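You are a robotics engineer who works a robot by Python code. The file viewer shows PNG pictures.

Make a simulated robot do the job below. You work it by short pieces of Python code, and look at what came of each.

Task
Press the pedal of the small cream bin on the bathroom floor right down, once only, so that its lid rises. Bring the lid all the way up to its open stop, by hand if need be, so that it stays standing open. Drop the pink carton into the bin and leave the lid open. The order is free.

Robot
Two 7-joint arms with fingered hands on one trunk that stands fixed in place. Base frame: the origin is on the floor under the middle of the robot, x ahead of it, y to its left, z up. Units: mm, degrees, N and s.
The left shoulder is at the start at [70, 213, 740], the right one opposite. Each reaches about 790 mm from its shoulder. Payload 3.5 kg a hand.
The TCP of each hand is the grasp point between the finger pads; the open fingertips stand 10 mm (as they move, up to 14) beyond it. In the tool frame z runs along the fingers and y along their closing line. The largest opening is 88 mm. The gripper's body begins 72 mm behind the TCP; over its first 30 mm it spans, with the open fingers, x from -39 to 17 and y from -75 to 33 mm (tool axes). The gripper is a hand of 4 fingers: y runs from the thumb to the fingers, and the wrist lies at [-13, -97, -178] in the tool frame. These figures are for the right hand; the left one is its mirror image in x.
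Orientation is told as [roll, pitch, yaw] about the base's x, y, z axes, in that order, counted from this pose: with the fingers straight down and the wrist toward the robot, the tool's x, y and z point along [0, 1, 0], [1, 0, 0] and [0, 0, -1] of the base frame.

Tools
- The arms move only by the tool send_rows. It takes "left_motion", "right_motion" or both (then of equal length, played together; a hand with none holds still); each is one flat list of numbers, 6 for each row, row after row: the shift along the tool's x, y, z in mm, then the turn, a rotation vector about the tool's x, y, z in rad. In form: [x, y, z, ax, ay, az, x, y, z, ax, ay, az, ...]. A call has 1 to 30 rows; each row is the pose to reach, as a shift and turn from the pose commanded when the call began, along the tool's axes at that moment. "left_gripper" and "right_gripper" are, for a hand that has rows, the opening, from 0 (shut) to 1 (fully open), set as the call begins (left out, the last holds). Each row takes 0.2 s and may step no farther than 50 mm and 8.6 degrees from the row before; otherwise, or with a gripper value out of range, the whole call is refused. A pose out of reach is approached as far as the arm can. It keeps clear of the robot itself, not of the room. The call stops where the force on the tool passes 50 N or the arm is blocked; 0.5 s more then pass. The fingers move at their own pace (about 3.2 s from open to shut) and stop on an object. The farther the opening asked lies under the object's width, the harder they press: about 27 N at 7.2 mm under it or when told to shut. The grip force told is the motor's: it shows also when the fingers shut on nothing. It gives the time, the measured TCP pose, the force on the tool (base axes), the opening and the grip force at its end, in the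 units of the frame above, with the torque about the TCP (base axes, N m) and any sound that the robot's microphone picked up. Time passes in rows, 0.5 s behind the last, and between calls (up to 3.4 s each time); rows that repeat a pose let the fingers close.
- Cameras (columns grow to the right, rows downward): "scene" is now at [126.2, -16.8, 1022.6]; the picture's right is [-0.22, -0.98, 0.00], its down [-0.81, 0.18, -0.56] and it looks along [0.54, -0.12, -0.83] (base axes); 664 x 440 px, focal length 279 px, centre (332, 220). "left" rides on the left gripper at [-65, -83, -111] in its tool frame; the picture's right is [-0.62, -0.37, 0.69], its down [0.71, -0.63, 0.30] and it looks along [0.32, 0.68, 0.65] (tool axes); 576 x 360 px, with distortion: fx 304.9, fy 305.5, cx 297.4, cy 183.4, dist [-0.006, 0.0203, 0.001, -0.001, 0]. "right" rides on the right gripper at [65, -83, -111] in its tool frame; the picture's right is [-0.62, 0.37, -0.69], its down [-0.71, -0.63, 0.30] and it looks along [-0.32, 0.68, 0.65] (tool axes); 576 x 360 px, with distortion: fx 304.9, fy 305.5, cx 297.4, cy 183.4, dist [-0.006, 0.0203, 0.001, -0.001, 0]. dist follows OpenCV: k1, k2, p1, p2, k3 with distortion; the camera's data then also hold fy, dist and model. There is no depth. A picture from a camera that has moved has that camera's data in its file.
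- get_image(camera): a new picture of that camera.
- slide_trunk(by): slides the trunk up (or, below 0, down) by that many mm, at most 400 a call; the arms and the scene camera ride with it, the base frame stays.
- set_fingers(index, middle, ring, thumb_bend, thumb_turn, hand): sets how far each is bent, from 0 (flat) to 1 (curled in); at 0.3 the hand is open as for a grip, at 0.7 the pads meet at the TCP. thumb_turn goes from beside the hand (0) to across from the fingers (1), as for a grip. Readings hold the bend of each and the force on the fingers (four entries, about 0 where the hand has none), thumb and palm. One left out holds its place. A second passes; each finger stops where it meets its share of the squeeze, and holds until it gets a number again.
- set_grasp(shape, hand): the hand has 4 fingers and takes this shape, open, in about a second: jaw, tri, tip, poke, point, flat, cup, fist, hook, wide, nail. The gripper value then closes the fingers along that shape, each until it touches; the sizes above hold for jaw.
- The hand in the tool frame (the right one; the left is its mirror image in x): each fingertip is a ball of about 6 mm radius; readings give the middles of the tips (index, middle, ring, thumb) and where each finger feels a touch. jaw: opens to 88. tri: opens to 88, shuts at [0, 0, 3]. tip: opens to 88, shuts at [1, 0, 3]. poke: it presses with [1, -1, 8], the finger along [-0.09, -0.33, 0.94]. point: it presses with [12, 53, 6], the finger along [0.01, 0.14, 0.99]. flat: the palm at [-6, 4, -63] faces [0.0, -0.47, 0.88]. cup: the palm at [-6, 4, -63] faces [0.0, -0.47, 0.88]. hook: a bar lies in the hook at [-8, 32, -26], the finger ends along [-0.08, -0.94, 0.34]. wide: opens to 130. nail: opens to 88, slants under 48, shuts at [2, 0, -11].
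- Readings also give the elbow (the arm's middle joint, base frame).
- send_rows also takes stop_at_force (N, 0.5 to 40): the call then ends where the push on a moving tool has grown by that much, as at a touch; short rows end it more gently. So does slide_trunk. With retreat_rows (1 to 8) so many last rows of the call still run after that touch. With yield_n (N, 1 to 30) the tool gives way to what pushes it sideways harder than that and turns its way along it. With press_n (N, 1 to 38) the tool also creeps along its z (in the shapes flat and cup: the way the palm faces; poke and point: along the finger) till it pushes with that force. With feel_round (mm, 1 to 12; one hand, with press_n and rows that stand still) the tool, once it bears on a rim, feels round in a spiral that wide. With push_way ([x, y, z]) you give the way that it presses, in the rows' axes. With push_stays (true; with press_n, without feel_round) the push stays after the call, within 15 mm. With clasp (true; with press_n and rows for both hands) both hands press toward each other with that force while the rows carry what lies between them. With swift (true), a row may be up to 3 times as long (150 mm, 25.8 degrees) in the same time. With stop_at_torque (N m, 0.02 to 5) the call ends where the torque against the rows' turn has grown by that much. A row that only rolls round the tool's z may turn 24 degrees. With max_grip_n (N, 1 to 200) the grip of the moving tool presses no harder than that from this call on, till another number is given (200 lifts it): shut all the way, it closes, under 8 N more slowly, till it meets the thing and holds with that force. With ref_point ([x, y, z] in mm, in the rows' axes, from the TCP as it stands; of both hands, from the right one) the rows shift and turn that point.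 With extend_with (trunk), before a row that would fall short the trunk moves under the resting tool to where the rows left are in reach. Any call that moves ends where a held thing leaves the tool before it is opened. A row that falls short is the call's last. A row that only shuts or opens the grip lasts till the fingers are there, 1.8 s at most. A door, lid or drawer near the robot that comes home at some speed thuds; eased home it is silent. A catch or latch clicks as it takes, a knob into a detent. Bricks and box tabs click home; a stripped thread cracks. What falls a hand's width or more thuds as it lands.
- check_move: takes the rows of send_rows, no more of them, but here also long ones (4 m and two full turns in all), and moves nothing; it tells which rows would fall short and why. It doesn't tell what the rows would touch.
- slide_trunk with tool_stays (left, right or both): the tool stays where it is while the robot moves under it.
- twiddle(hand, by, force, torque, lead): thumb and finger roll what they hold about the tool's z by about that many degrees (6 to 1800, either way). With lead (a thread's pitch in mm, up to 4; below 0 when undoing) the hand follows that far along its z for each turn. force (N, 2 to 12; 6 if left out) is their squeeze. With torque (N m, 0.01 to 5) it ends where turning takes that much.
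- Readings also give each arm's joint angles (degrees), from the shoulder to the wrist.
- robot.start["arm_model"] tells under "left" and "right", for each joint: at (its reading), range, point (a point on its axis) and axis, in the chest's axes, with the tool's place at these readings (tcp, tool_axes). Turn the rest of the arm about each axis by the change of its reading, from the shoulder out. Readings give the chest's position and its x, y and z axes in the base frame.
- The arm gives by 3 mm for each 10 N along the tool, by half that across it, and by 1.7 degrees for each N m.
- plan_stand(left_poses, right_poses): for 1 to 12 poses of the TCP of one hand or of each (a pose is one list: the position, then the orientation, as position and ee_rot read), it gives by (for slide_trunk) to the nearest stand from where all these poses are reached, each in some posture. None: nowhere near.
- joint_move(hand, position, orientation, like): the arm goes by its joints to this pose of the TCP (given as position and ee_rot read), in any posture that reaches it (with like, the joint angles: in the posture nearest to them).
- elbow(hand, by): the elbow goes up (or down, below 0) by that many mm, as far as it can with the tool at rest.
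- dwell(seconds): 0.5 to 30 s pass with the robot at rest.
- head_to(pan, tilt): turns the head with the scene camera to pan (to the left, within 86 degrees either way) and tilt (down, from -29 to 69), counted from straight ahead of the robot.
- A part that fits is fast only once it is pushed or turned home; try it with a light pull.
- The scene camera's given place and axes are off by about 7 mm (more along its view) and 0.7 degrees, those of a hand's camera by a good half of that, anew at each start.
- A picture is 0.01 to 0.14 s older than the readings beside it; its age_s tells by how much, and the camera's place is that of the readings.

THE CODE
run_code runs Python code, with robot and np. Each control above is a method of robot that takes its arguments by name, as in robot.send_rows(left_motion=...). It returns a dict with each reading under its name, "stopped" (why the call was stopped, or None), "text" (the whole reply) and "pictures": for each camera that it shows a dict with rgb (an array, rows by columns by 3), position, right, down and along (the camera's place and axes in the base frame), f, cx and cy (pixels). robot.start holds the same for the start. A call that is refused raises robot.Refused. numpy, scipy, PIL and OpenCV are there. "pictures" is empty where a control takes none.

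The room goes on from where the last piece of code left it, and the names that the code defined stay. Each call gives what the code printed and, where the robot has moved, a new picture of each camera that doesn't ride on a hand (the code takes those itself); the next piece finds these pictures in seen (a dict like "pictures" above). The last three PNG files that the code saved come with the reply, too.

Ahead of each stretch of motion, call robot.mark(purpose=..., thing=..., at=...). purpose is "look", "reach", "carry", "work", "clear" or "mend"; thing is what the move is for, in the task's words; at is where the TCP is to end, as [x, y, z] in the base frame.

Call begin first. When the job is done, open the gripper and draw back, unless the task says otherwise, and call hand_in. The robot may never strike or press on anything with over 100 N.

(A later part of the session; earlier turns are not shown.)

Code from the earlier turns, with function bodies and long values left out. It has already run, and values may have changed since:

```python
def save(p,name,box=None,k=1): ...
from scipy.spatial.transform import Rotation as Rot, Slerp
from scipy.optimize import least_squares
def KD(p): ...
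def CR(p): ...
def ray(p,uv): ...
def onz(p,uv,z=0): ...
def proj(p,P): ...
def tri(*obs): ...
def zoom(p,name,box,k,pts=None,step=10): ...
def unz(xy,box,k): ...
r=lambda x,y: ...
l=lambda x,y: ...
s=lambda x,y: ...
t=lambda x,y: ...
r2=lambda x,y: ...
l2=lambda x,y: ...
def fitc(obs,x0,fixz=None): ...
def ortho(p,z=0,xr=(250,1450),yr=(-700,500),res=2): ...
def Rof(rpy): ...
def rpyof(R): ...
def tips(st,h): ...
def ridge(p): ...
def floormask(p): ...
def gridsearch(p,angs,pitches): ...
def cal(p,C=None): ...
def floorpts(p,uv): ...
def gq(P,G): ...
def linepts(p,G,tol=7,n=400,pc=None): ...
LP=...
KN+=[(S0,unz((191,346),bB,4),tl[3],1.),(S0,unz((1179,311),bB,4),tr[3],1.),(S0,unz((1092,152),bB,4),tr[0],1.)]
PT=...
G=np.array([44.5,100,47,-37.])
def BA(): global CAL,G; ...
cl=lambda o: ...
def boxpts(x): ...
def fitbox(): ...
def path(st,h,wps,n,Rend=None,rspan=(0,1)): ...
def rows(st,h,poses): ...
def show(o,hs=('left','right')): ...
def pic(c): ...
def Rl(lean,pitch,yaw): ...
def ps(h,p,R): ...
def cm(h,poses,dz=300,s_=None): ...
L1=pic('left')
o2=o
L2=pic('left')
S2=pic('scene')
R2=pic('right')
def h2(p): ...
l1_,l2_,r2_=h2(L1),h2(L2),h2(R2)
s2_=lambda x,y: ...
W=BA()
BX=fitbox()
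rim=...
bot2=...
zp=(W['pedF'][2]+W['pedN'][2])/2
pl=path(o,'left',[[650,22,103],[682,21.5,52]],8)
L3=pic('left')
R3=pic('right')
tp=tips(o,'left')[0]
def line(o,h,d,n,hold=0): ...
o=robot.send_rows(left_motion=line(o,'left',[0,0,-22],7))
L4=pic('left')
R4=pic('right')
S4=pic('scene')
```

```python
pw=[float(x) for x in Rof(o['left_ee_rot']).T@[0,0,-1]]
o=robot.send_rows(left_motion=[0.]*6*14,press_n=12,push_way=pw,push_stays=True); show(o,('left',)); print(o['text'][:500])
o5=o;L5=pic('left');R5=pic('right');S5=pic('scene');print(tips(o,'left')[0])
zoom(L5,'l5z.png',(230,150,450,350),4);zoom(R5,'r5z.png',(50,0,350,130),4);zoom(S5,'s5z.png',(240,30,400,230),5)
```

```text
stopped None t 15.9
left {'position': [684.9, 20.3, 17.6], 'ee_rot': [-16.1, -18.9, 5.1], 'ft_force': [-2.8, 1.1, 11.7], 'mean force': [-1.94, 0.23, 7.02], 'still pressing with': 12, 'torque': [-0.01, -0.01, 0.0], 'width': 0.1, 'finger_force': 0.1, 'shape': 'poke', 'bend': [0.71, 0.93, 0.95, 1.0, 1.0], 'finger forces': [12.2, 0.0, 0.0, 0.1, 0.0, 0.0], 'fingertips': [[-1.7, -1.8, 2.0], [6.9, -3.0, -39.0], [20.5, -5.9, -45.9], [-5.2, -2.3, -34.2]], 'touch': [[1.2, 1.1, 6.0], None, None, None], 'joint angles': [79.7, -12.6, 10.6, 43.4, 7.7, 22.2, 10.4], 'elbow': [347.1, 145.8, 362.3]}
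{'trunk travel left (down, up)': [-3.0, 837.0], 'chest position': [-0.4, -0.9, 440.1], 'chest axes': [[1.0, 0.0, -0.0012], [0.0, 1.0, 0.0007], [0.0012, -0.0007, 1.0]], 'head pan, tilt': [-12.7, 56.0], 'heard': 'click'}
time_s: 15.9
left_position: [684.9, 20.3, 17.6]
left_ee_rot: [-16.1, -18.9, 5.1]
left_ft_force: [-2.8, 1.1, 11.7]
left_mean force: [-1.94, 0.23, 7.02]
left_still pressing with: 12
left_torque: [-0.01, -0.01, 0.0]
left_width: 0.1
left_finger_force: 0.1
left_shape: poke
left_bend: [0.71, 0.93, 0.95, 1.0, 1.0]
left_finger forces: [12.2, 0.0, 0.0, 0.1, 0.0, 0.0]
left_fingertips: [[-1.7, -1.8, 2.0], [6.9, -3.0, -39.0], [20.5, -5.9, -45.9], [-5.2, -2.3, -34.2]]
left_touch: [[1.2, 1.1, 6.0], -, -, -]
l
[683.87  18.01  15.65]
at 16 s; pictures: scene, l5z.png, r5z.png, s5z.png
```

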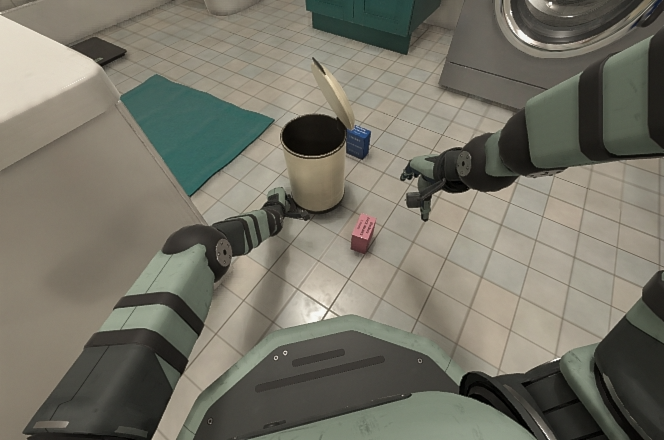

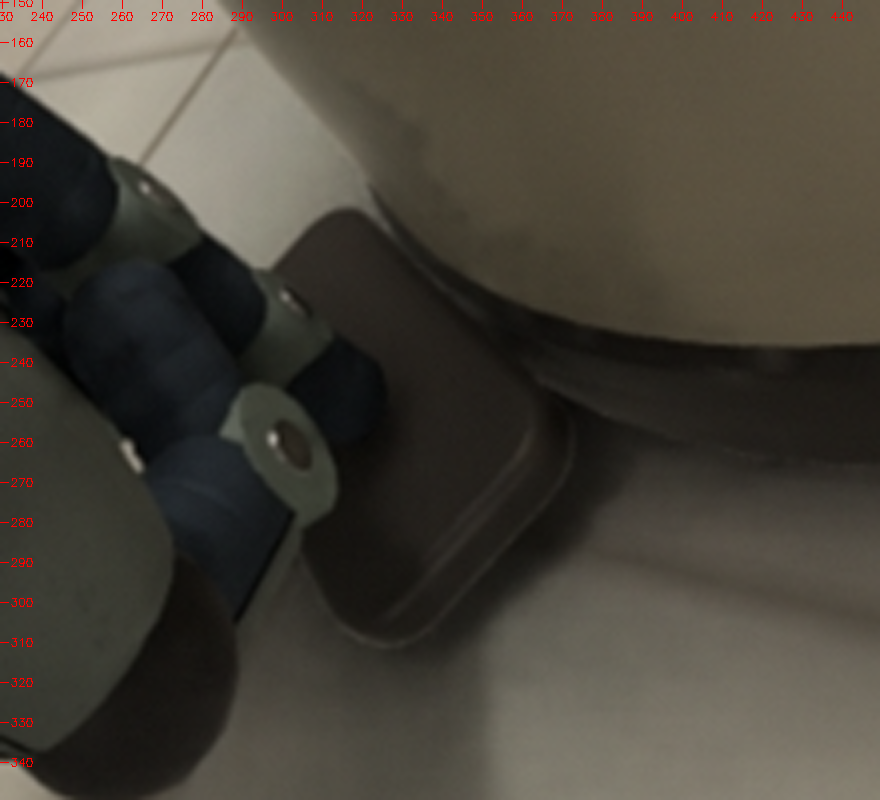

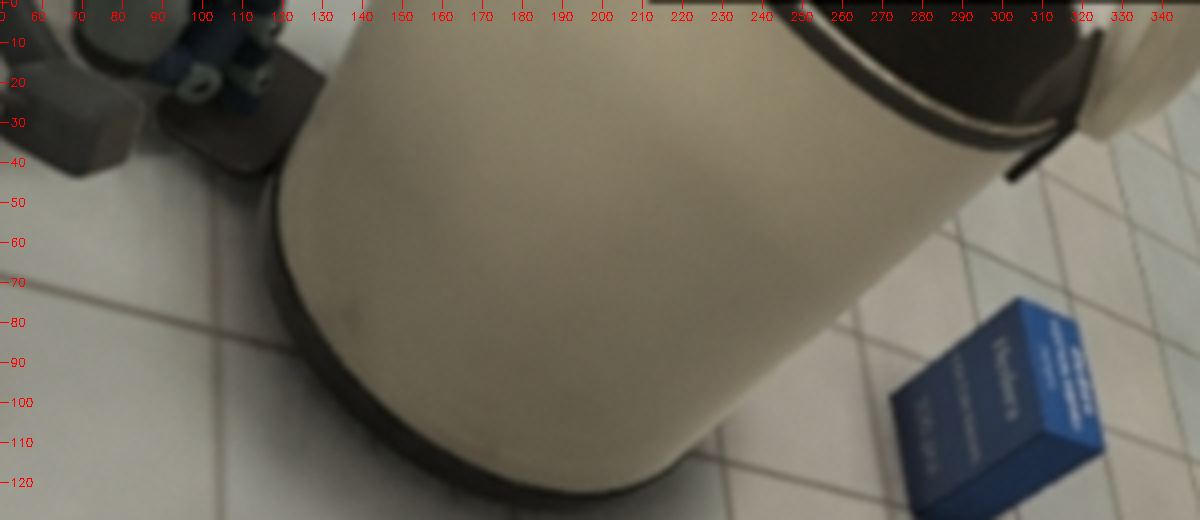

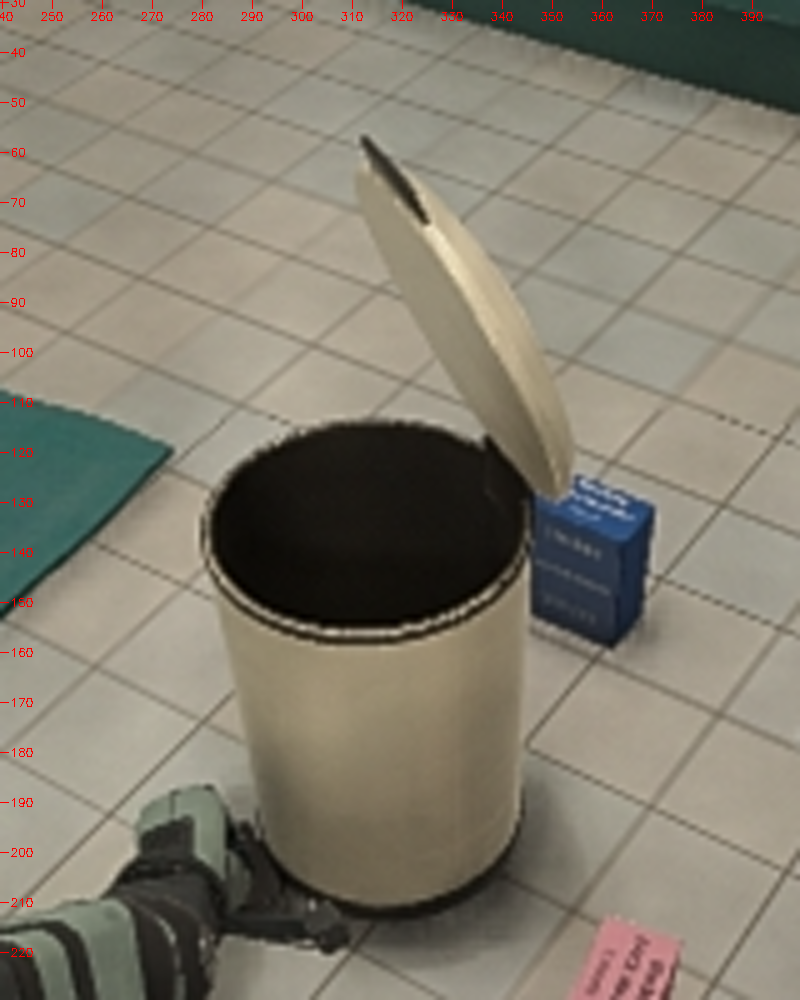

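```python
BC=np.array([717.5,-81,0]);an=np.radians(105.2);nn=np.array([np.cos(an),np.sin(an),0]);tt_=np.array([nn[1],-nn[0],0]);ez=np.array([0,0,1.])
HG=BC-88*nn+248*ez
def lidp(a,s,lat=0,off=0):
    a=np.radians(a);return HG+s*(np.cos(a)*nn+np.sin(a)*ez)+lat*tt_+off*(np.sin(a)*nn-np.cos(a)*ez)
def rotlid(P,a): return HG+Rot.from_rotvec(tt_*np.radians(a)).apply(P-HG)
def lidang(p,uvF,uvN):
    q=least_squares(lambda a:np.r_[proj(cal(p),rotlid(W['tabF'],a[0]))[0]-uvF,proj(cal(p),rotlid(W['tabN'],a[0]))[0]-uvN],[70]);return q.x[0],q.fun
b5=(240,30,400,230)
a5=lidang(S5,unz((362,135),b5,5),unz((414,190),b5,5));print(a5)
def lidring(a): return [lidp(a,88+86*np.cos(x),86*np.sin(x)) for x in np.linspace(0,6.28,40)]+[rotlid(W['tabF'],a),rotlid(W['tabN'],a)]
zoom(cal(S5),'s5z.png',b5,5,pts=lidring(a5[0]))
Rr=Rof([0,-42,-15]);ring=np.array([-23,50,0.])
HP=np.array([[-23,50,0],[5,49,2],[-28,50,-35],[-33,27,-70],[14,27,-70],[-33,-30,-100],[0,-50,0],[0,-50,-50],[65,-83,-111],[-13,-97,-178]],float)
def clear(p,R,a):
    Q=p+HP@R.T
    D=np.array([lidp(a,88+rr*np.cos(x),rr*np.sin(x)) for x in np.linspace(0,6.28,50) for rr in (15,30,45,60,73,86)]+[lidp(a,188,x) for x in(-24,0,24)])
    B=np.array([BC+86*np.array([np.cos(x),np.sin(x),0])+z*ez for x in np.linspace(0,6.28,50) for z in (50,100,150,200,225,248)])
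    dl=np.linalg.norm(Q[:,None]-D,axis=2).min(1);db=np.linalg.norm(Q[:,None]-B,axis=2).min(1)
    return round(dl.min()),int(dl.argmin()),round(db.min()),int(db.argmin())
pre=lidp(a5[0],155,-12,28)-Rr@ring;print(pre)
pr=path(o,'right',[[545,-125,340],pre],11,Rr)
for p,R in pr: print(p,clear(p,R,a5[0]))
for a in (65,80,95,105): p=lidp(a,155,-12,6)-Rr@ring;print(a,p,clear(p,Rr,a))
print(robot.check_move(right_motion=rows(o,'right',pr+[(lidp(a,155,-12,6)-Rr@ring,Rr) for a in (80,95,110)]))['text'])
```

```text
(np.float64(68.40981400973106), array([-0.5 , -1.27, -1.71, -1.8 ]))
[677.27 -57.07 348.37]
[ 437.38 -222.64  304.24] (175, 1, 191, 1)
[ 452.16 -207.15  310.57] (156, 1, 175, 1)
[ 472.18 -186.8   318.72] (131, 1, 156, 1)
[ 496.54 -163.66  327.52] (104, 1, 137, 1)
[ 524.52 -140.03  335.62] (78, 1, 124, 1)
[ 555.37 -118.14  341.71] (54, 0, 117, 1)
[587.53 -99.32 345.31] (31, 0, 114, 6)
[618.41 -83.7  347.11] (21, 0, 90, 6)
[645.28 -71.24 347.88] (24, 0, 74, 6)
[665.65 -62.18 348.22] (27, 0, 68, 6)
[677.27 -57.07 348.37] (28, 2, 67, 6)
65 [680.45 -68.77 352.49] (8, 0, 72, 6)
80 [ 690.45 -105.56  366.15] (8, 0, 87, 6)
95 [ 701.03 -144.5   369.48] (8, 0, 89, 6)
105 [ 708.05 -170.36  365.81] (8, 0, 85, 6)
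every row is in reach
right fingertips at the last pose, as now bent (base frame): [[749.0, -188.0, 394.0], [746.0, -202.0, 394.0], [741.0, -215.0, 396.0], [676.0, -174.0, 328.0]]
at 16 s; pictures: scene, s5z.png
```

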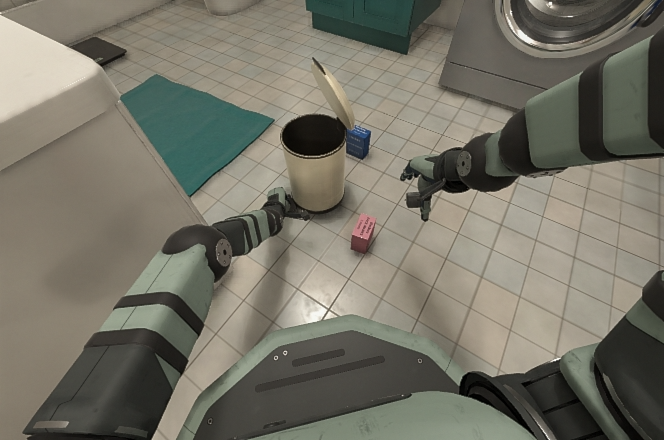

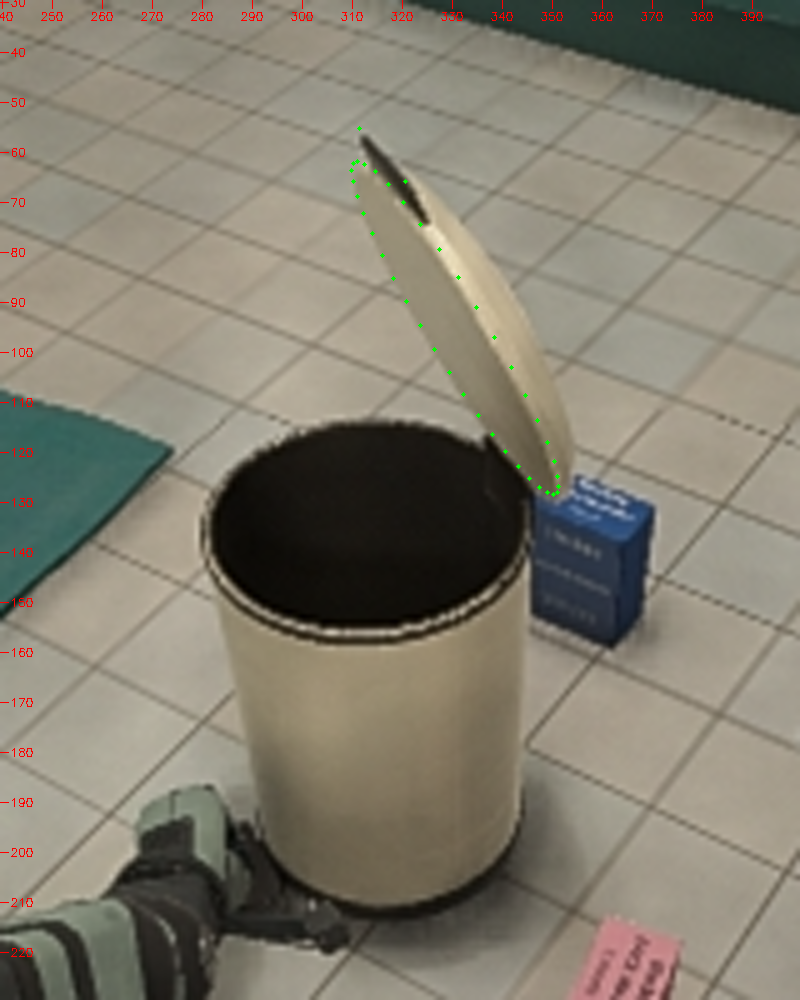

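```python
robot.mark(purpose='reach',thing='lid of the bin',at=[float(x) for x in pre.round()])
pr=path(o,'right',[[540,-105,340],pre],11,Rr)
o=robot.send_rows(right_motion=rows(o,'right',pr)); show(o)
o6=o;R6=pic('right');S6=pic('scene')
zoom(cal(R6),'r6.png',(0,0,576,360),2,pts=lidring(70),step=40);zoom(S6,'s6z.png',b5,5)
```

```text
stopped None t 18.6
left {'position': [684.7, 20.2, 17.9], 'ee_rot': [-16.1, -18.8, 5.1], 'ft_force': [-4.7, 1.4, 12.3], 'still pressing with': 12, 'torque': [0.01, -0.07, 0.01], 'width': 0.1, 'finger_force': 0.1, 'shape': 'poke', 'bend': [0.7, 0.93, 0.95, 1.0, 1.0], 'finger forces': [12.1, 0.0, 0.0, 0.0, 0.0, 0.1], 'fingertips': [[-1.7, 0.2, 3.3], [6.9, -3.0, -39.0], [20.5, -5.9, -45.9], [-5.2, -2.3, -34.2]], 'touch': [[3.3, 3.2, 8.3], None, None, None], 'joint angles': [80.0, -12.6, 10.7, 43.8, 7.7, 22.2, 10.4], 'elbow': [344.0, 142.5, 366.0]}
right {'position': [677.5, -56.5, 348.7], 'ee_rot': [-0.1, -42.1, -14.9], 'ft_force': [-0.4, 0.7, -0.1], 'torque': [-0.02, 0.01, 0.01], 'width': 87.7, 'finger_force': 0.0, 'shape': 'jaw', 'bend': [0.3, 0.3, 0.3, 0.3, 0.97], 'finger forces': [0.1, 0.0, 0.0, 0.0, 0.0, 0.1], 'fingertips': [[4.7, 48.6, 1.7], [-9.2, 49.8, 3.3], [-23.0, 49.9, 0.0], [-0.1, -49.9, 0.1]], 'joint angles': [125.1, -12.7, 36.9, 81.2, 60.8, 32.7, 21.7], 'elbow': [314.7, -130.2, 584.0]}
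{'trunk travel left (down, up)': [-3.0, 837.0], 'chest position': [-0.0, -0.6, 440.3], 'chest axes': [[1.0, 0.0, -0.0021], [0.0, 1.0, -0.0001], [0.0021, 0.0001, 1.0]], 'head pan, tilt': [-12.7, 56.0]}
at 19 s; pictures: scene, r6.png, s6z.png
```

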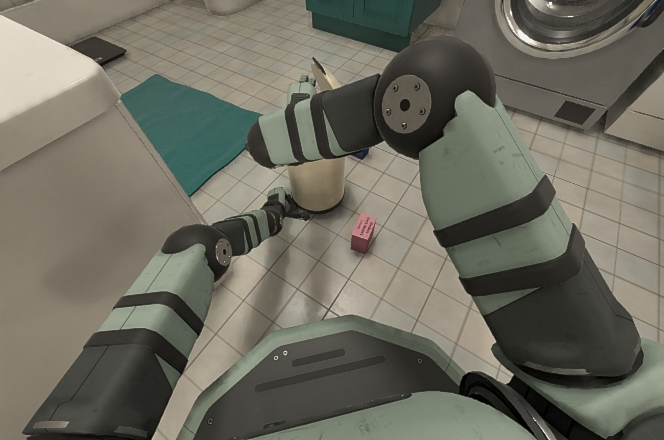

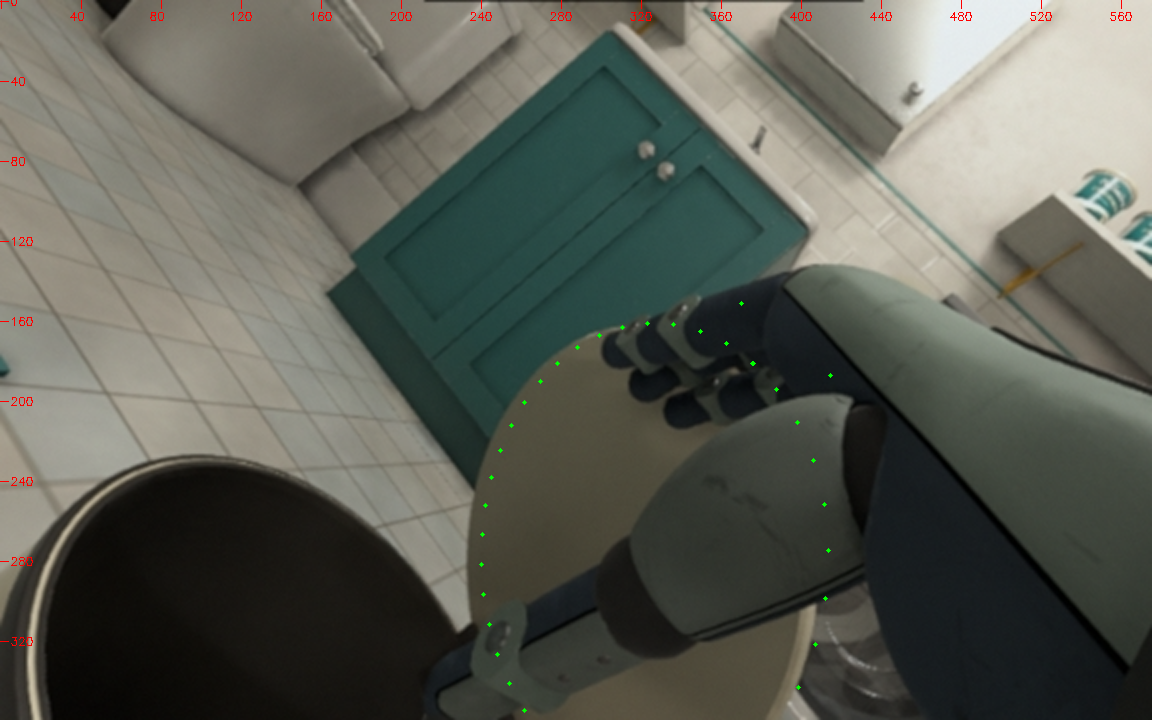

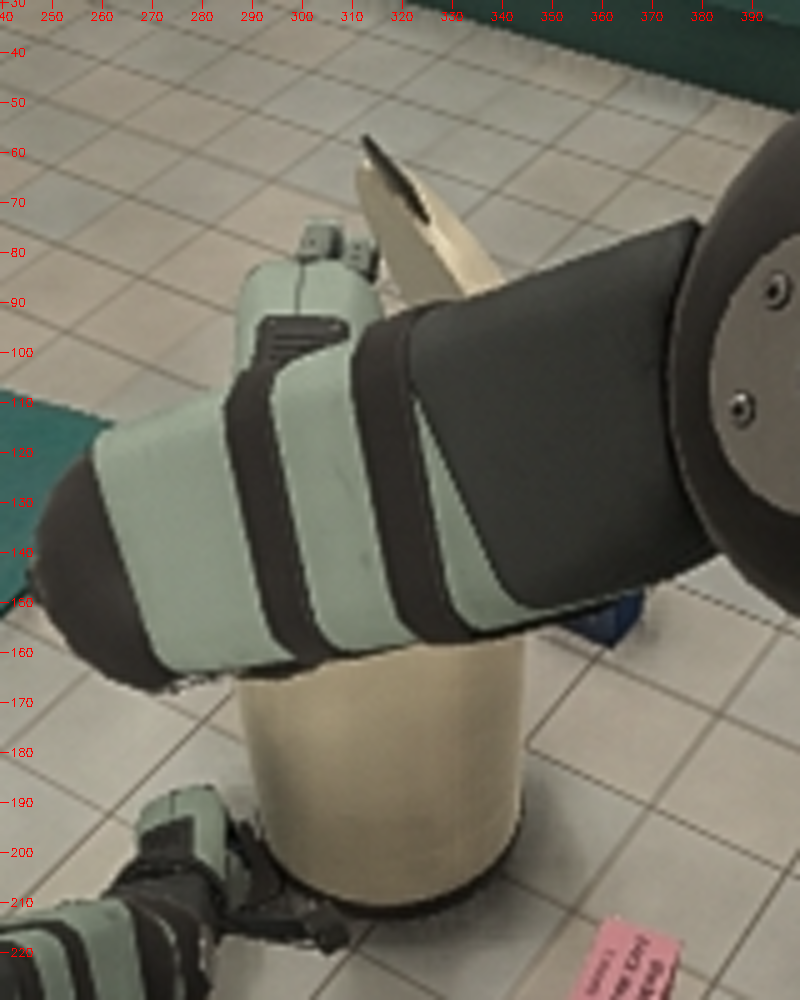

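```python
angs=[66,70,74,78,82,86]+list(np.linspace(87.2,112,24))
pr=[(lidp(a,155,-12,6)-Rr@ring,Rof(o['right_ee_rot'])) for a in angs]
robot.mark(purpose='work',thing='lid of the bin',at=[float(x) for x in pr[-8][0].round()])
o=robot.send_rows(right_motion=rows(o,'right',pr),stop_at_force=2.5); show(o)
o7=o;R7=pic('right');S7=pic('scene')
d=tips(o,'right')[2]-HG;print('tip angle',np.degrees(np.arctan2(d[2],d@nn)))
zoom(cal(R7),'r7.png',(0,0,576,360),2,step=40);zoom(S7,'s7z.png',(260,30,420,230),5)
```

```text
stopped stopped in row 16 (right hand): the force on the tool changed by as much as was asked; the commanded pose now lies on the row's line, as far along as the tool got t 23.8
left {'position': [685.8, 19.4, 17.1], 'ee_rot': [-16.1, -18.9, 5.1], 'ft_force': [-1.8, 0.7, 9.5], 'still pressing with': 12, 'torque': [0.04, -0.08, -0.02], 'width': 0.1, 'finger_force': 0.1, 'shape': 'poke', 'bend': [0.66, 0.93, 0.95, 1.0, 1.0], 'finger forces': [9.7, 0.0, 0.1, 0.0, 0.0, 0.0], 'fingertips': [[-0.8, 4.1, 3.7], [6.9, -3.0, -39.0], [20.5, -5.9, -45.9], [-5.2, -2.3, -34.2]], 'touch': [[3.2, 7.3, 8.0], None, None, None], 'joint angles': [79.6, -12.7, 10.6, 43.1, 7.7, 22.1, 10.3], 'elbow': [349.1, 142.8, 360.0]}
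right {'position': [699.4, -142.3, 369.4], 'ee_rot': [-0.1, -42.1, -14.7], 'ft_force': [-1.0, 1.8, 0.4], 'torque': [-0.05, 0.01, 0.02], 'width': 88.0, 'finger_force': 0.1, 'shape': 'jaw', 'bend': [0.3, 0.3, 0.3, 0.3, 0.97], 'finger forces': [0.0, 0.1, 1.4, 0.0, 0.0, 0.0], 'fingertips': [[4.7, 48.6, 1.7], [-9.2, 49.8, 3.3], [-23.0, 49.9, 0.0], [-0.1, -49.9, 0.1]], 'touch': [None, None, [-26.5, 54.1, 5.7], None], 'joint angles': [130.0, -1.4, 29.2, 87.2, 47.0, 35.1, 13.2], 'elbow': [308.3, -195.0, 612.0]}
{'trunk travel left (down, up)': [-4.0, 836.0], 'chest position': [0.4, -1.0, 439.6], 'chest axes': [[1.0, -0.0001, -0.0024], [0.0001, 1.0, 0.0002], [0.0024, -0.0002, 1.0]], 'head pan, tilt': [-12.7, 56.0], 'stopped in row 16 (right hand)': "the force on the tool changed by as much as was asked; the commanded pose now lies on the row's line, as far along as the tool got"}
tip angle 91.77189236977641
at 24 s; pictures: scene, r7.png, s7z.png
```

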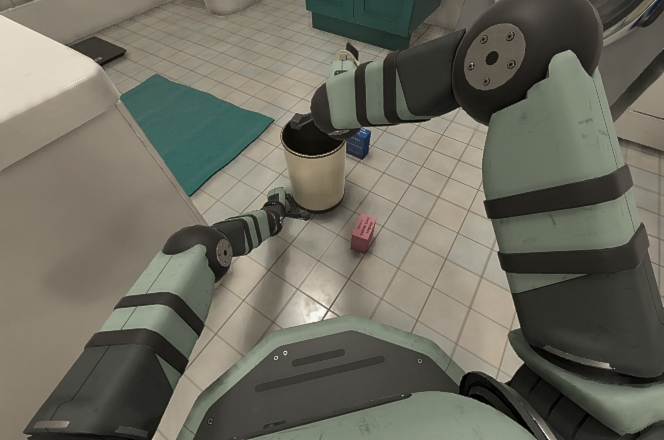

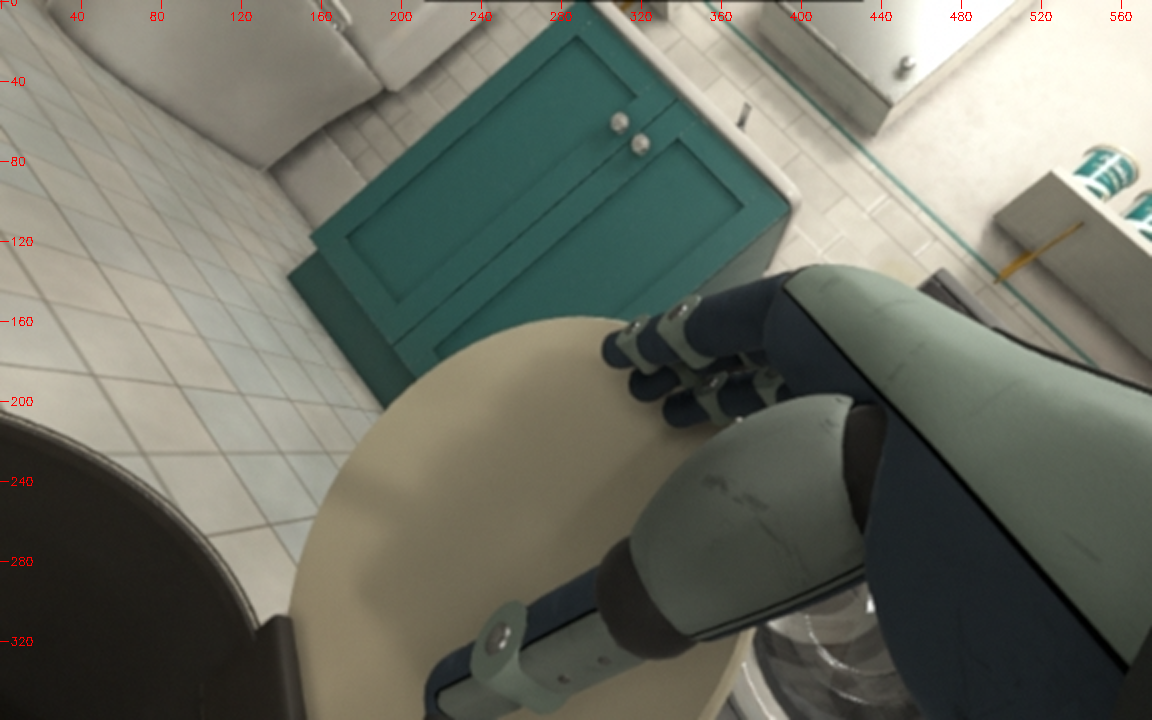

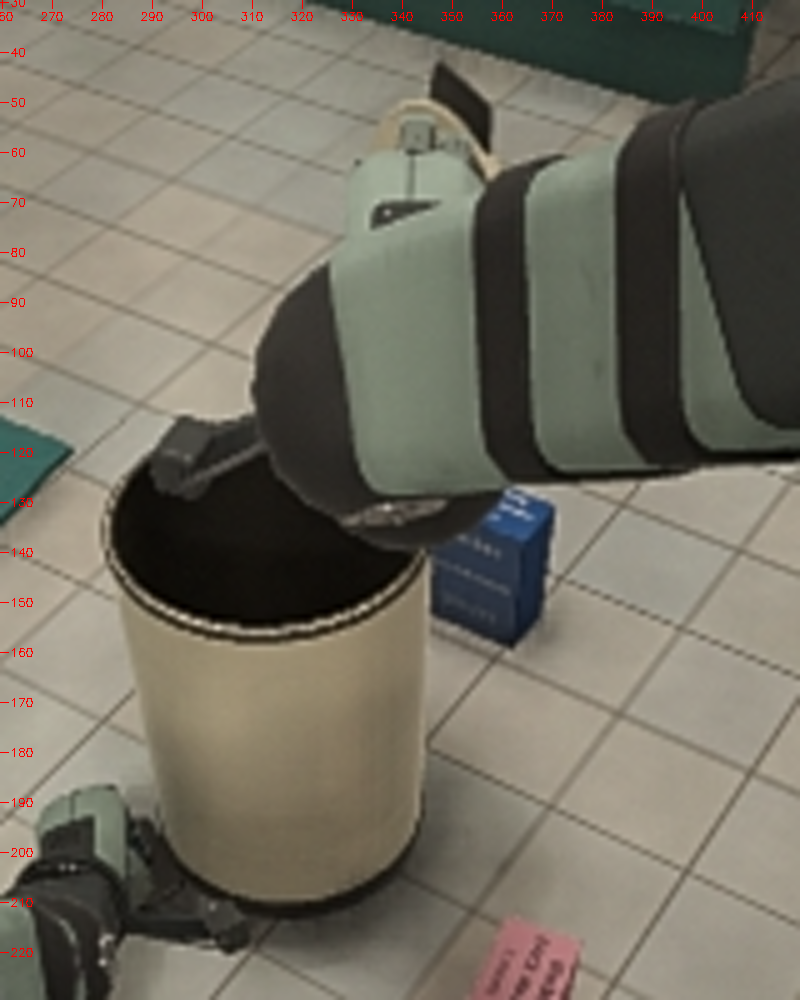

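```python
b7=(260,30,420,230)
print(lidang(S7,unz((439,61),b7,5),unz((492,104),b7,5)))
CC=np.array([BX[0],BX[1],0]);Rg=Rof([0,0,BX[2]+90]);GP=CC+Rg@[4,0,0]+[0,0,60]
pr=path(o,'right',[[645,-130,362],[545,-155,280],GP+[0,0,75]],17,Rg,(0.08,1))
Rprev=Rof(o['right_ee_rot'])
for p,R in pr: print(p,clear(p,R,95),np.degrees(Rot.from_matrix(Rprev.T@R).magnitude()).round(1));Rprev=R
print(robot.check_move(right_motion=rows(o,'right',pr+[(GP,Rg)]))['text'])
```

```text
(np.float64(95.05304850743042), array([-0.1 , -1.58, -0.22, -0.77]))
[ 692.02 -140.14  368.91] (13, 0, 88, 6) 0.0
[ 680.1  -136.79  367.97] (19, 0, 86, 6) 0.0
[ 664.36 -132.97  366.11] (27, 0, 86, 6) 2.3
[ 645.67 -130.06  362.19] (37, 0, 90, 6) 5.0
[ 625.06 -129.88  354.61] (44, 0, 95, 6) 5.7
[ 603.69 -132.98  342.66] (49, 0, 105, 6) 6.3
[ 582.82 -138.85  326.45] (54, 0, 101, 1) 6.7
[ 563.71 -146.32  306.58] (62, 0, 85, 1) 6.9
[ 547.47 -153.81  284.11] (74, 0, 73, 1) 7.0
[ 534.91 -159.81  260.28] (88, 2, 70, 1) 6.9
[ 525.74 -164.13  236.14] (99, 2, 73, 0) 6.7
[ 519.25 -167.12  212.62] (111, 2, 77, 0) 6.3
[ 514.7  -169.15  190.64] (125, 3, 81, 0) 5.7
[ 511.5  -170.55  171.11] (132, 3, 86, 2) 5.0
[ 509.2  -171.53  154.85] (139, 3, 86, 2) 4.1
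[ 507.6  -172.21  142.58] (145, 3, 89, 0) 3.1
[ 506.63 -172.61  135.  ] (150, 3, 89, 2) 1.9
every row is in reach
right fingertips at the last pose, as now bent (base frame): [[531.0, -128.0, 58.0], [543.0, -136.0, 57.0], [554.0, -144.0, 60.0], [478.0, -212.0, 59.0]]
at 24 s; pictures: scene
```

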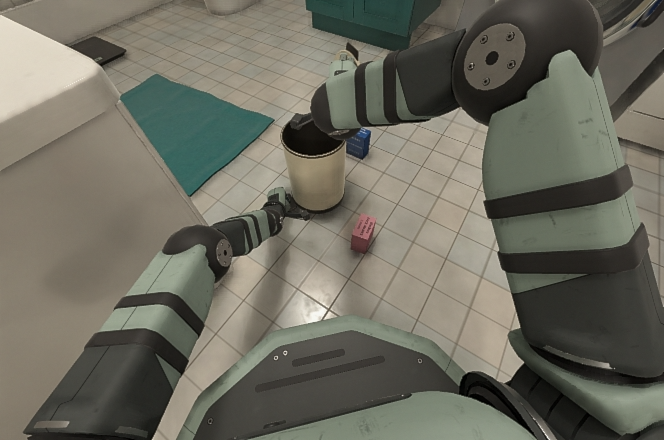

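```python
robot.mark(purpose='reach',thing='pink carton',at=[float(x) for x in GP.round()])
o=robot.send_rows(right_motion=rows(o,'right',pr),right_gripper=1); show(o)
o8=o;R8=pic('right');S8=pic('scene')
zoom(cal(R8),'r8.png',(0,0,576,360),2,step=40,pts=list(boxpts(BX).values()));zoom(cal(S8),'s8z.png',(260,30,420,270),4,pts=lidring(95))
```

```text
stopped None t 27.8
left {'position': [686.9, 20.0, 17.5], 'ee_rot': [-16.1, -19.0, 5.1], 'ft_force': [1.6, -0.4, 10.6], 'still pressing with': 12, 'torque': [0.03, -0.14, -0.02], 'width': 0.1, 'finger_force': 0.0, 'shape': 'poke', 'bend': [0.68, 0.93, 0.95, 1.0, 1.0], 'finger forces': [10.6, 0.1, 0.1, 0.0, 0.0, 0.0], 'fingertips': [[-1.0, 2.9, 2.9], [6.9, -3.0, -39.0], [20.5, -5.9, -45.9], [-5.2, -2.3, -34.2]], 'touch': [[2.2, 5.2, 8.1], None, None, None], 'joint angles': [79.4, -12.7, 10.6, 42.7, 7.6, 22.1, 10.3], 'elbow': [346.9, 141.6, 358.1]}
right {'position': [507.7, -173.0, 134.0], 'ee_rot': [0.0, -0.2, 54.4], 'ft_force': [0.1, -0.8, 0.3], 'torque': [-0.04, -0.01, 0.03], 'width': 88.0, 'finger_force': 0.0, 'shape': 'jaw', 'bend': [0.3, 0.3, 0.3, 0.3, 0.97], 'finger forces': [0.0, 0.1, 0.1, 0.0, 0.1, 0.0], 'fingertips': [[4.7, 48.6, 1.7], [-9.2, 49.8, 3.3], [-23.0, 49.9, 0.0], [-0.1, -49.9, 0.1]], 'joint angles': [121.6, 24.7, 9.3, 102.6, -14.7, -5.9, -70.1], 'elbow': [315.1, -332.3, 559.0]}
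{'trunk travel left (down, up)': [-4.0, 836.0], 'chest position': [0.2, -1.3, 439.4], 'chest axes': [[1.0, 0.0, -0.002], [0.0, 1.0, 0.001], [0.002, -0.001, 1.0]], 'head pan, tilt': [-12.7, 56.0]}
at 28 s; pictures: scene, r8.png, s8z.png
```

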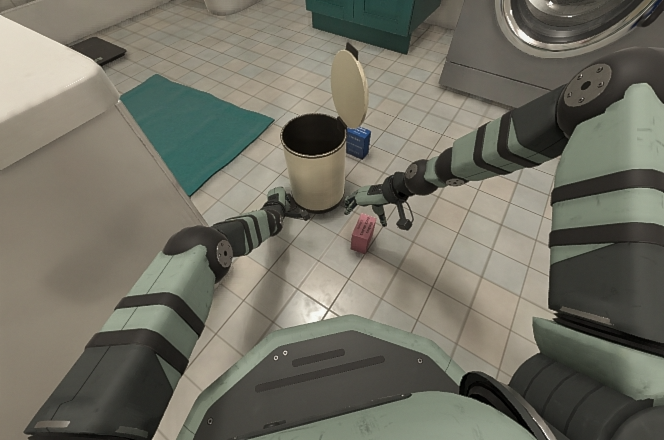

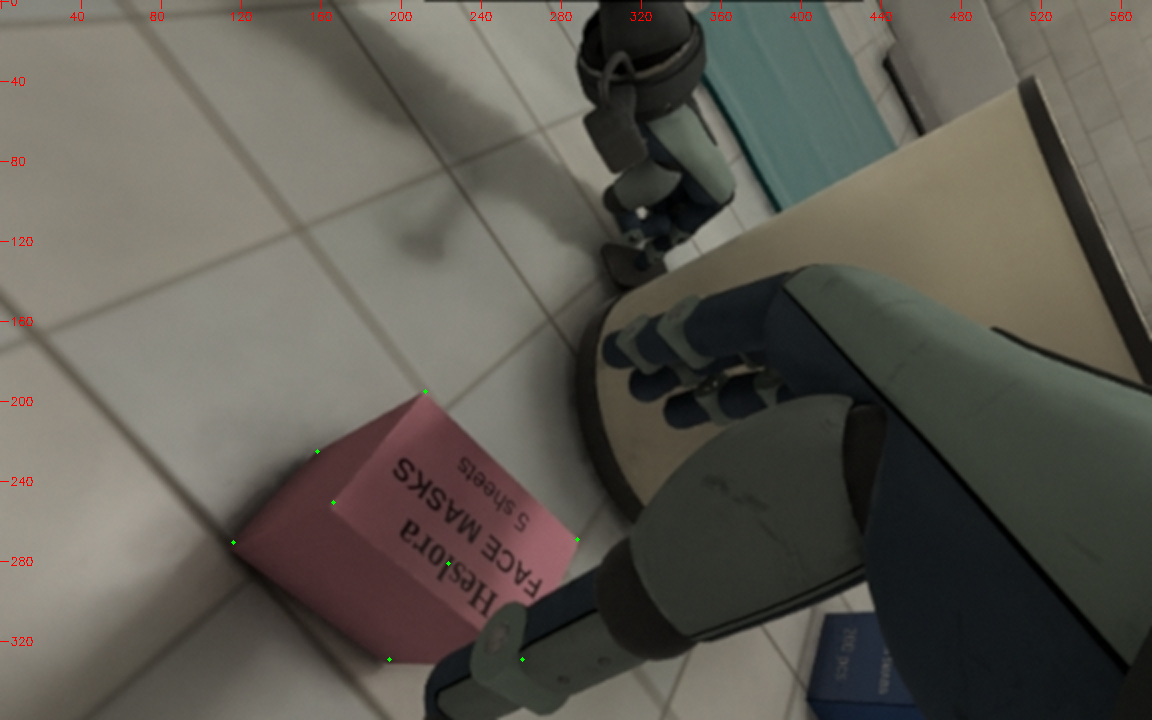

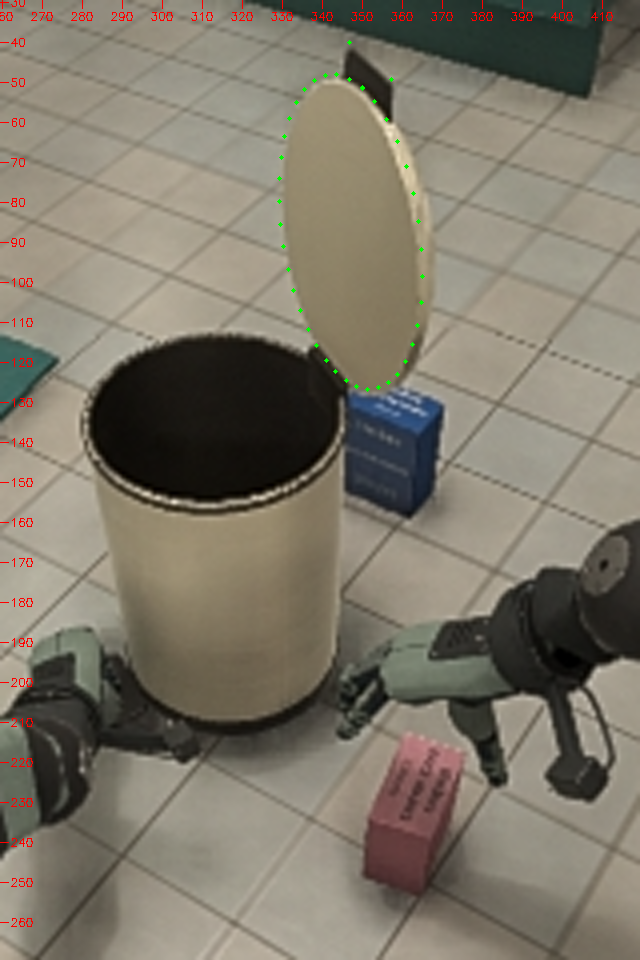

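```python
robot.mark(purpose='reach',thing='pink carton',at=[float(x) for x in GP.round()])
pL=np.array(o['left_position']);RL=Rof(o['left_ee_rot'])
dl=[[0,0,4],[0,0,10],[0,0,18],[0,0,28],[-2,1,41],[-12,2,57],[-32,3,73],[-58,4,85],[-83,5,93],[-102,5,98],[-110,5,100]]
pl=[(pL+d,RL) for d in dl]
pr=path(o,'right',[GP],len(pl),Rg)
o=robot.send_rows(left_motion=rows(o,'left',pl),right_motion=rows(o,'right',pr),right_gripper=0.75); show(o)
if o['stopped'] is None and np.linalg.norm(o['right_ft_force'])<3:
    o=robot.send_rows(right_motion=[0.]*6,right_gripper=0.,max_grip_n=10); show(o,('right',))
o9=o;R9=pic('right');S9=pic('scene')
zoom(cal(R9),'r9.png',(0,0,576,360),2,step=40,pts=list(boxpts(BX).values()));zoom(cal(S9),'s9z.png',(260,30,420,270),4,pts=lidring(95))
```

```text
stopped None t 31.2
left {'position': [573.1, 25.5, 108.9], 'ee_rot': [-15.8, -18.1, 5.0], 'ft_force': [0.0, 0.7, -0.2], 'torque': [-0.02, -0.01, -0.01], 'width': 0.1, 'finger_force': 0.1, 'shape': 'poke', 'bend': [0.71, 0.93, 0.95, 1.0, 1.0], 'finger forces': [0.0, 0.1, 0.1, 0.1, 0.0, 0.1], 'fingertips': [[-2.2, 0.2, 3.8], [6.9, -3.0, -39.0], [20.5, -5.9, -45.9], [-5.2, -2.3, -34.2]], 'joint angles': [109.5, -9.8, 21.3, 97.5, 20.3, 45.3, 21.7], 'elbow': [349.7, 152.6, 511.3]}
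right {'position': [504.6, -169.9, 61.8], 'ee_rot': [0.0, -0.2, 54.8], 'ft_force': [0.4, 0.7, -0.3], 'torque': [-0.02, 0.0, -0.03], 'width': 67.3, 'finger_force': 0.0, 'shape': 'jaw', 'bend': [0.4, 0.4, 0.39, 0.39, 0.99], 'finger forces': [0.0, 0.0, 0.0, 0.0, 0.1, 0.1], 'fingertips': [[5.0, 38.7, 3.1], [-9.1, 38.8, 3.0], [-23.0, 40.1, -0.4], [0.1, -40.8, 2.9]], 'joint angles': [108.3, 23.4, 10.5, 95.0, -18.6, -2.2, -73.2], 'elbow': [338.9, -323.8, 498.6]}
{'trunk travel left (down, up)': [-4.0, 836.0], 'chest position': [0.8, -1.3, 439.3], 'chest axes': [[1.0, 0.0, -0.0037], [0.0, 1.0, 0.0009], [0.0037, -0.0009, 1.0]], 'head pan, tilt': [-12.7, 56.0]}
stopped None t 33.1
right {'position': [504.5, -170.0, 61.5], 'ee_rot': [0.0, -0.1, 54.8], 'ft_force': [0.7, 0.3, -0.1], 'mean force': [0.21, -0.06, 0.1], 'torque': [-0.01, 0.01, 0.0], 'width': 38.4, 'finger_force': 10.2, 'shape': 'jaw', 'bend': [0.54, 0.54, 0.55, 0.53, 1.0], 'finger forces': [5.1, 3.1, 1.5, 0.0, 9.8, 0.0], 'fingertips': [[4.7, 24.0, 3.4], [-8.8, 23.6, 3.0], [-22.4, 23.2, -0.3], [0.6, -27.8, 2.3]], 'touch': [[5.6, 20.0, 3.4], [-8.1, 18.9, 2.8], [-23.1, 19.5, -0.1], [0.9, -25.5, 2.0]], 'joint angles': [108.2, 23.4, 10.5, 94.9, -18.6, -2.2, -73.2], 'elbow': [338.9, -323.5, 498.9]}
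{'trunk travel left (down, up)': [-4.0, 836.0], 'chest position': [0.8, -1.3, 439.3], 'chest axes': [[1.0, 0.0, -0.0037], [0.0, 1.0, 0.0009], [0.0037, -0.0009, 1.0]], 'head pan, tilt': [-12.7, 56.0]}
at 33 s; pictures: scene, r9.png, s9z.png
```

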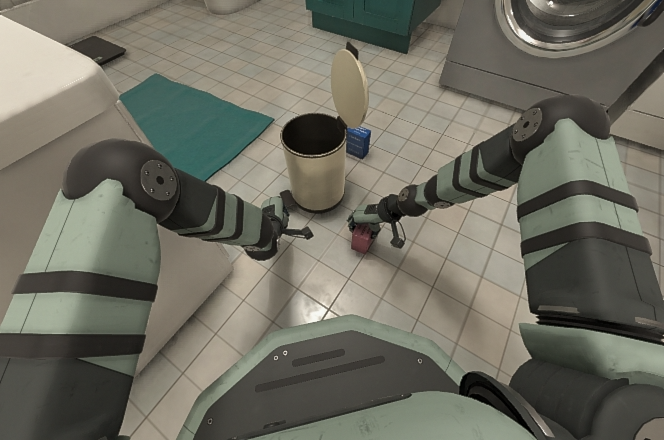

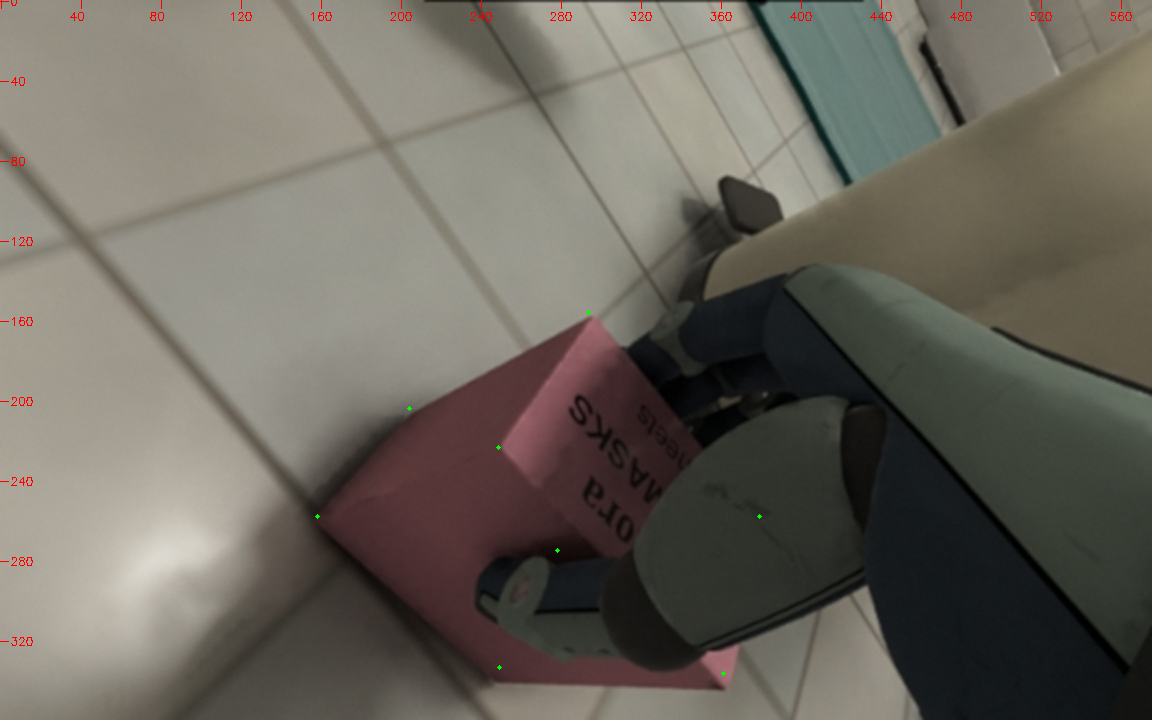

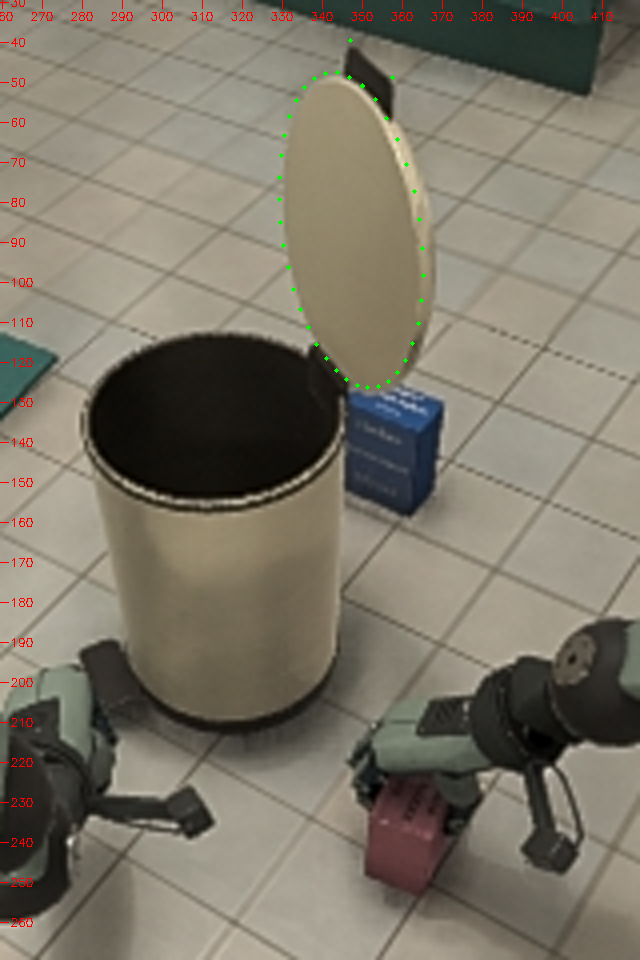

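```python
Rd=Rof([0,-15,5]);DP=BC+3*nn-Rd@[-7,-2,19];DP[2]=268
HP=np.array([[-23,25,0],[5,25,2],[-28,40,-35],[-33,27,-70],[14,27,-70],[-33,-30,-100],[0,-28,0],[0,-45,-50],[65,-83,-111],[-13,-97,-178]]+[[-7+a*37,-2+b*22,z] for a in(-1,0,1) for b in(-1,1) for z in(-24,20,62)],float)
pr=path(o,'right',[[515,-160,200],[570,-118,335],[660,-82,352],DP+[-6,0,40],DP],20,Rd,(0.08,0.7))
pp=np.array(o['right_position']);Rprev=Rof(o['right_ee_rot'])
for p,R in pr: print(p,clear(p,R,95),round(np.linalg.norm(p-pp)),np.degrees(Rot.from_matrix(Rprev.T@R).magnitude()).round(1));pp=p;Rprev=R
print(robot.check_move(right_motion=rows(o,'right',pr))['text'])
```

```text
[ 504.92 -169.73   70.22] (192, 3, 96, 2) 9 0.0
[ 505.6  -169.29   83.86] (182, 3, 97, 2) 14 0.0
[ 506.55 -168.62  101.92] (170, 3, 95, 2) 18 0.3
[ 507.88 -167.55  123.88] (156, 3, 94, 2) 22 3.8
[ 509.74 -165.82  149.31] (141, 3, 93, 2) 26 4.3
[ 512.4  -163.    177.77] (128, 3, 91, 2) 29 4.8
[ 516.19 -158.58  208.9 ] (117, 3, 88, 2) 32 5.2
[ 521.81 -152.15  241.78] (107, 2, 90, 2) 34 5.5
[ 530.59 -143.71  274.36] (97, 2, 82, 15) 35 5.6
[ 544.01 -133.42  304.28] (88, 14, 64, 21) 34 5.7
[ 563.37 -121.55  329.2 ] (73, 14, 48, 21) 34 5.7
[ 589.31 -108.6   347.09] (58, 15, 45, 21) 34 5.6
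[619.17 -96.   356.1 ] (54, 15, 47, 18) 34 5.4
[648.94 -85.39 355.15] (57, 15, 41, 12) 32 0.0
[675.36 -77.86 344.53] (57, 15, 39, 12) 29 0.0
[695.27 -73.42 327.55] (54, 15, 40, 24) 27 0.0
[706.88 -71.43 308.63] (51, 15, 39, 27) 22 0.0
[711.37 -71.02 291.06] (53, 15, 37, 27) 18 0.0
[712.69 -71.19 277.07] (53, 14, 35, 27) 14 0.0
[713.13 -71.39 268.  ] (51, 14, 37, 27) 9 0.0
every row is in reach
right fingertips at the last pose, as now bent (base frame): [[738.0, -65.0, 270.0], [739.0, -79.0, 270.0], [739.0, -93.0, 273.0], [687.0, -73.0, 257.0]]
at 33 s; pictures: scene
```

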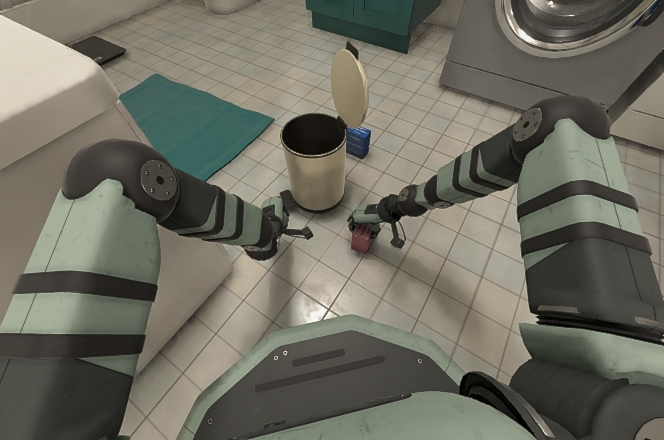

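```python
robot.mark(purpose='carry',thing='pink carton',at=[float(x) for x in DP.round()])
o=robot.send_rows(right_motion=rows(o,'right',pr)); show(o,('right',))
o10=o;R10=pic('right');S10=pic('scene')
save(R10,'r10.png',k=2);zoom(cal(S10),'s10z.png',(240,30,420,270),4)
```

```text
stopped None t 37.7
right {'position': [715.1, -71.7, 266.8], 'ee_rot': [0.0, -14.8, 5.1], 'ft_force': [0.3, 0.1, -0.3], 'torque': [-0.04, -0.02, 0.02], 'width': 37.2, 'finger_force': 9.8, 'shape': 'jaw', 'bend': [0.54, 0.54, 0.54, 0.53, 1.0], 'finger forces': [5.2, 3.1, 1.6, 0.0, 9.9, 0.0], 'fingertips': [[4.7, 23.2, 2.9], [-8.6, 23.0, 2.6], [-22.4, 23.2, -0.3], [-0.4, -28.8, 2.7]], 'touch': [[5.2, 19.9, 3.6], [-9.2, 19.6, 2.6], [-23.2, 18.7, 0.3], [-0.3, -24.6, 1.5]], 'joint angles': [119.9, -3.9, 22.1, 67.4, 18.0, 0.8, -7.9], 'elbow': [338.4, -182.2, 564.2]}
{'trunk travel left (down, up)': [-4.0, 836.0], 'chest position': [1.5, -0.6, 441.9], 'chest axes': [[1.0, 0.0, -0.004], [0.0, 1.0, 0.0002], [0.004, -0.0002, 1.0]], 'head pan, tilt': [-12.7, 56.0]}
at 38 s; pictures: scene, r10.png, s10z.png
```

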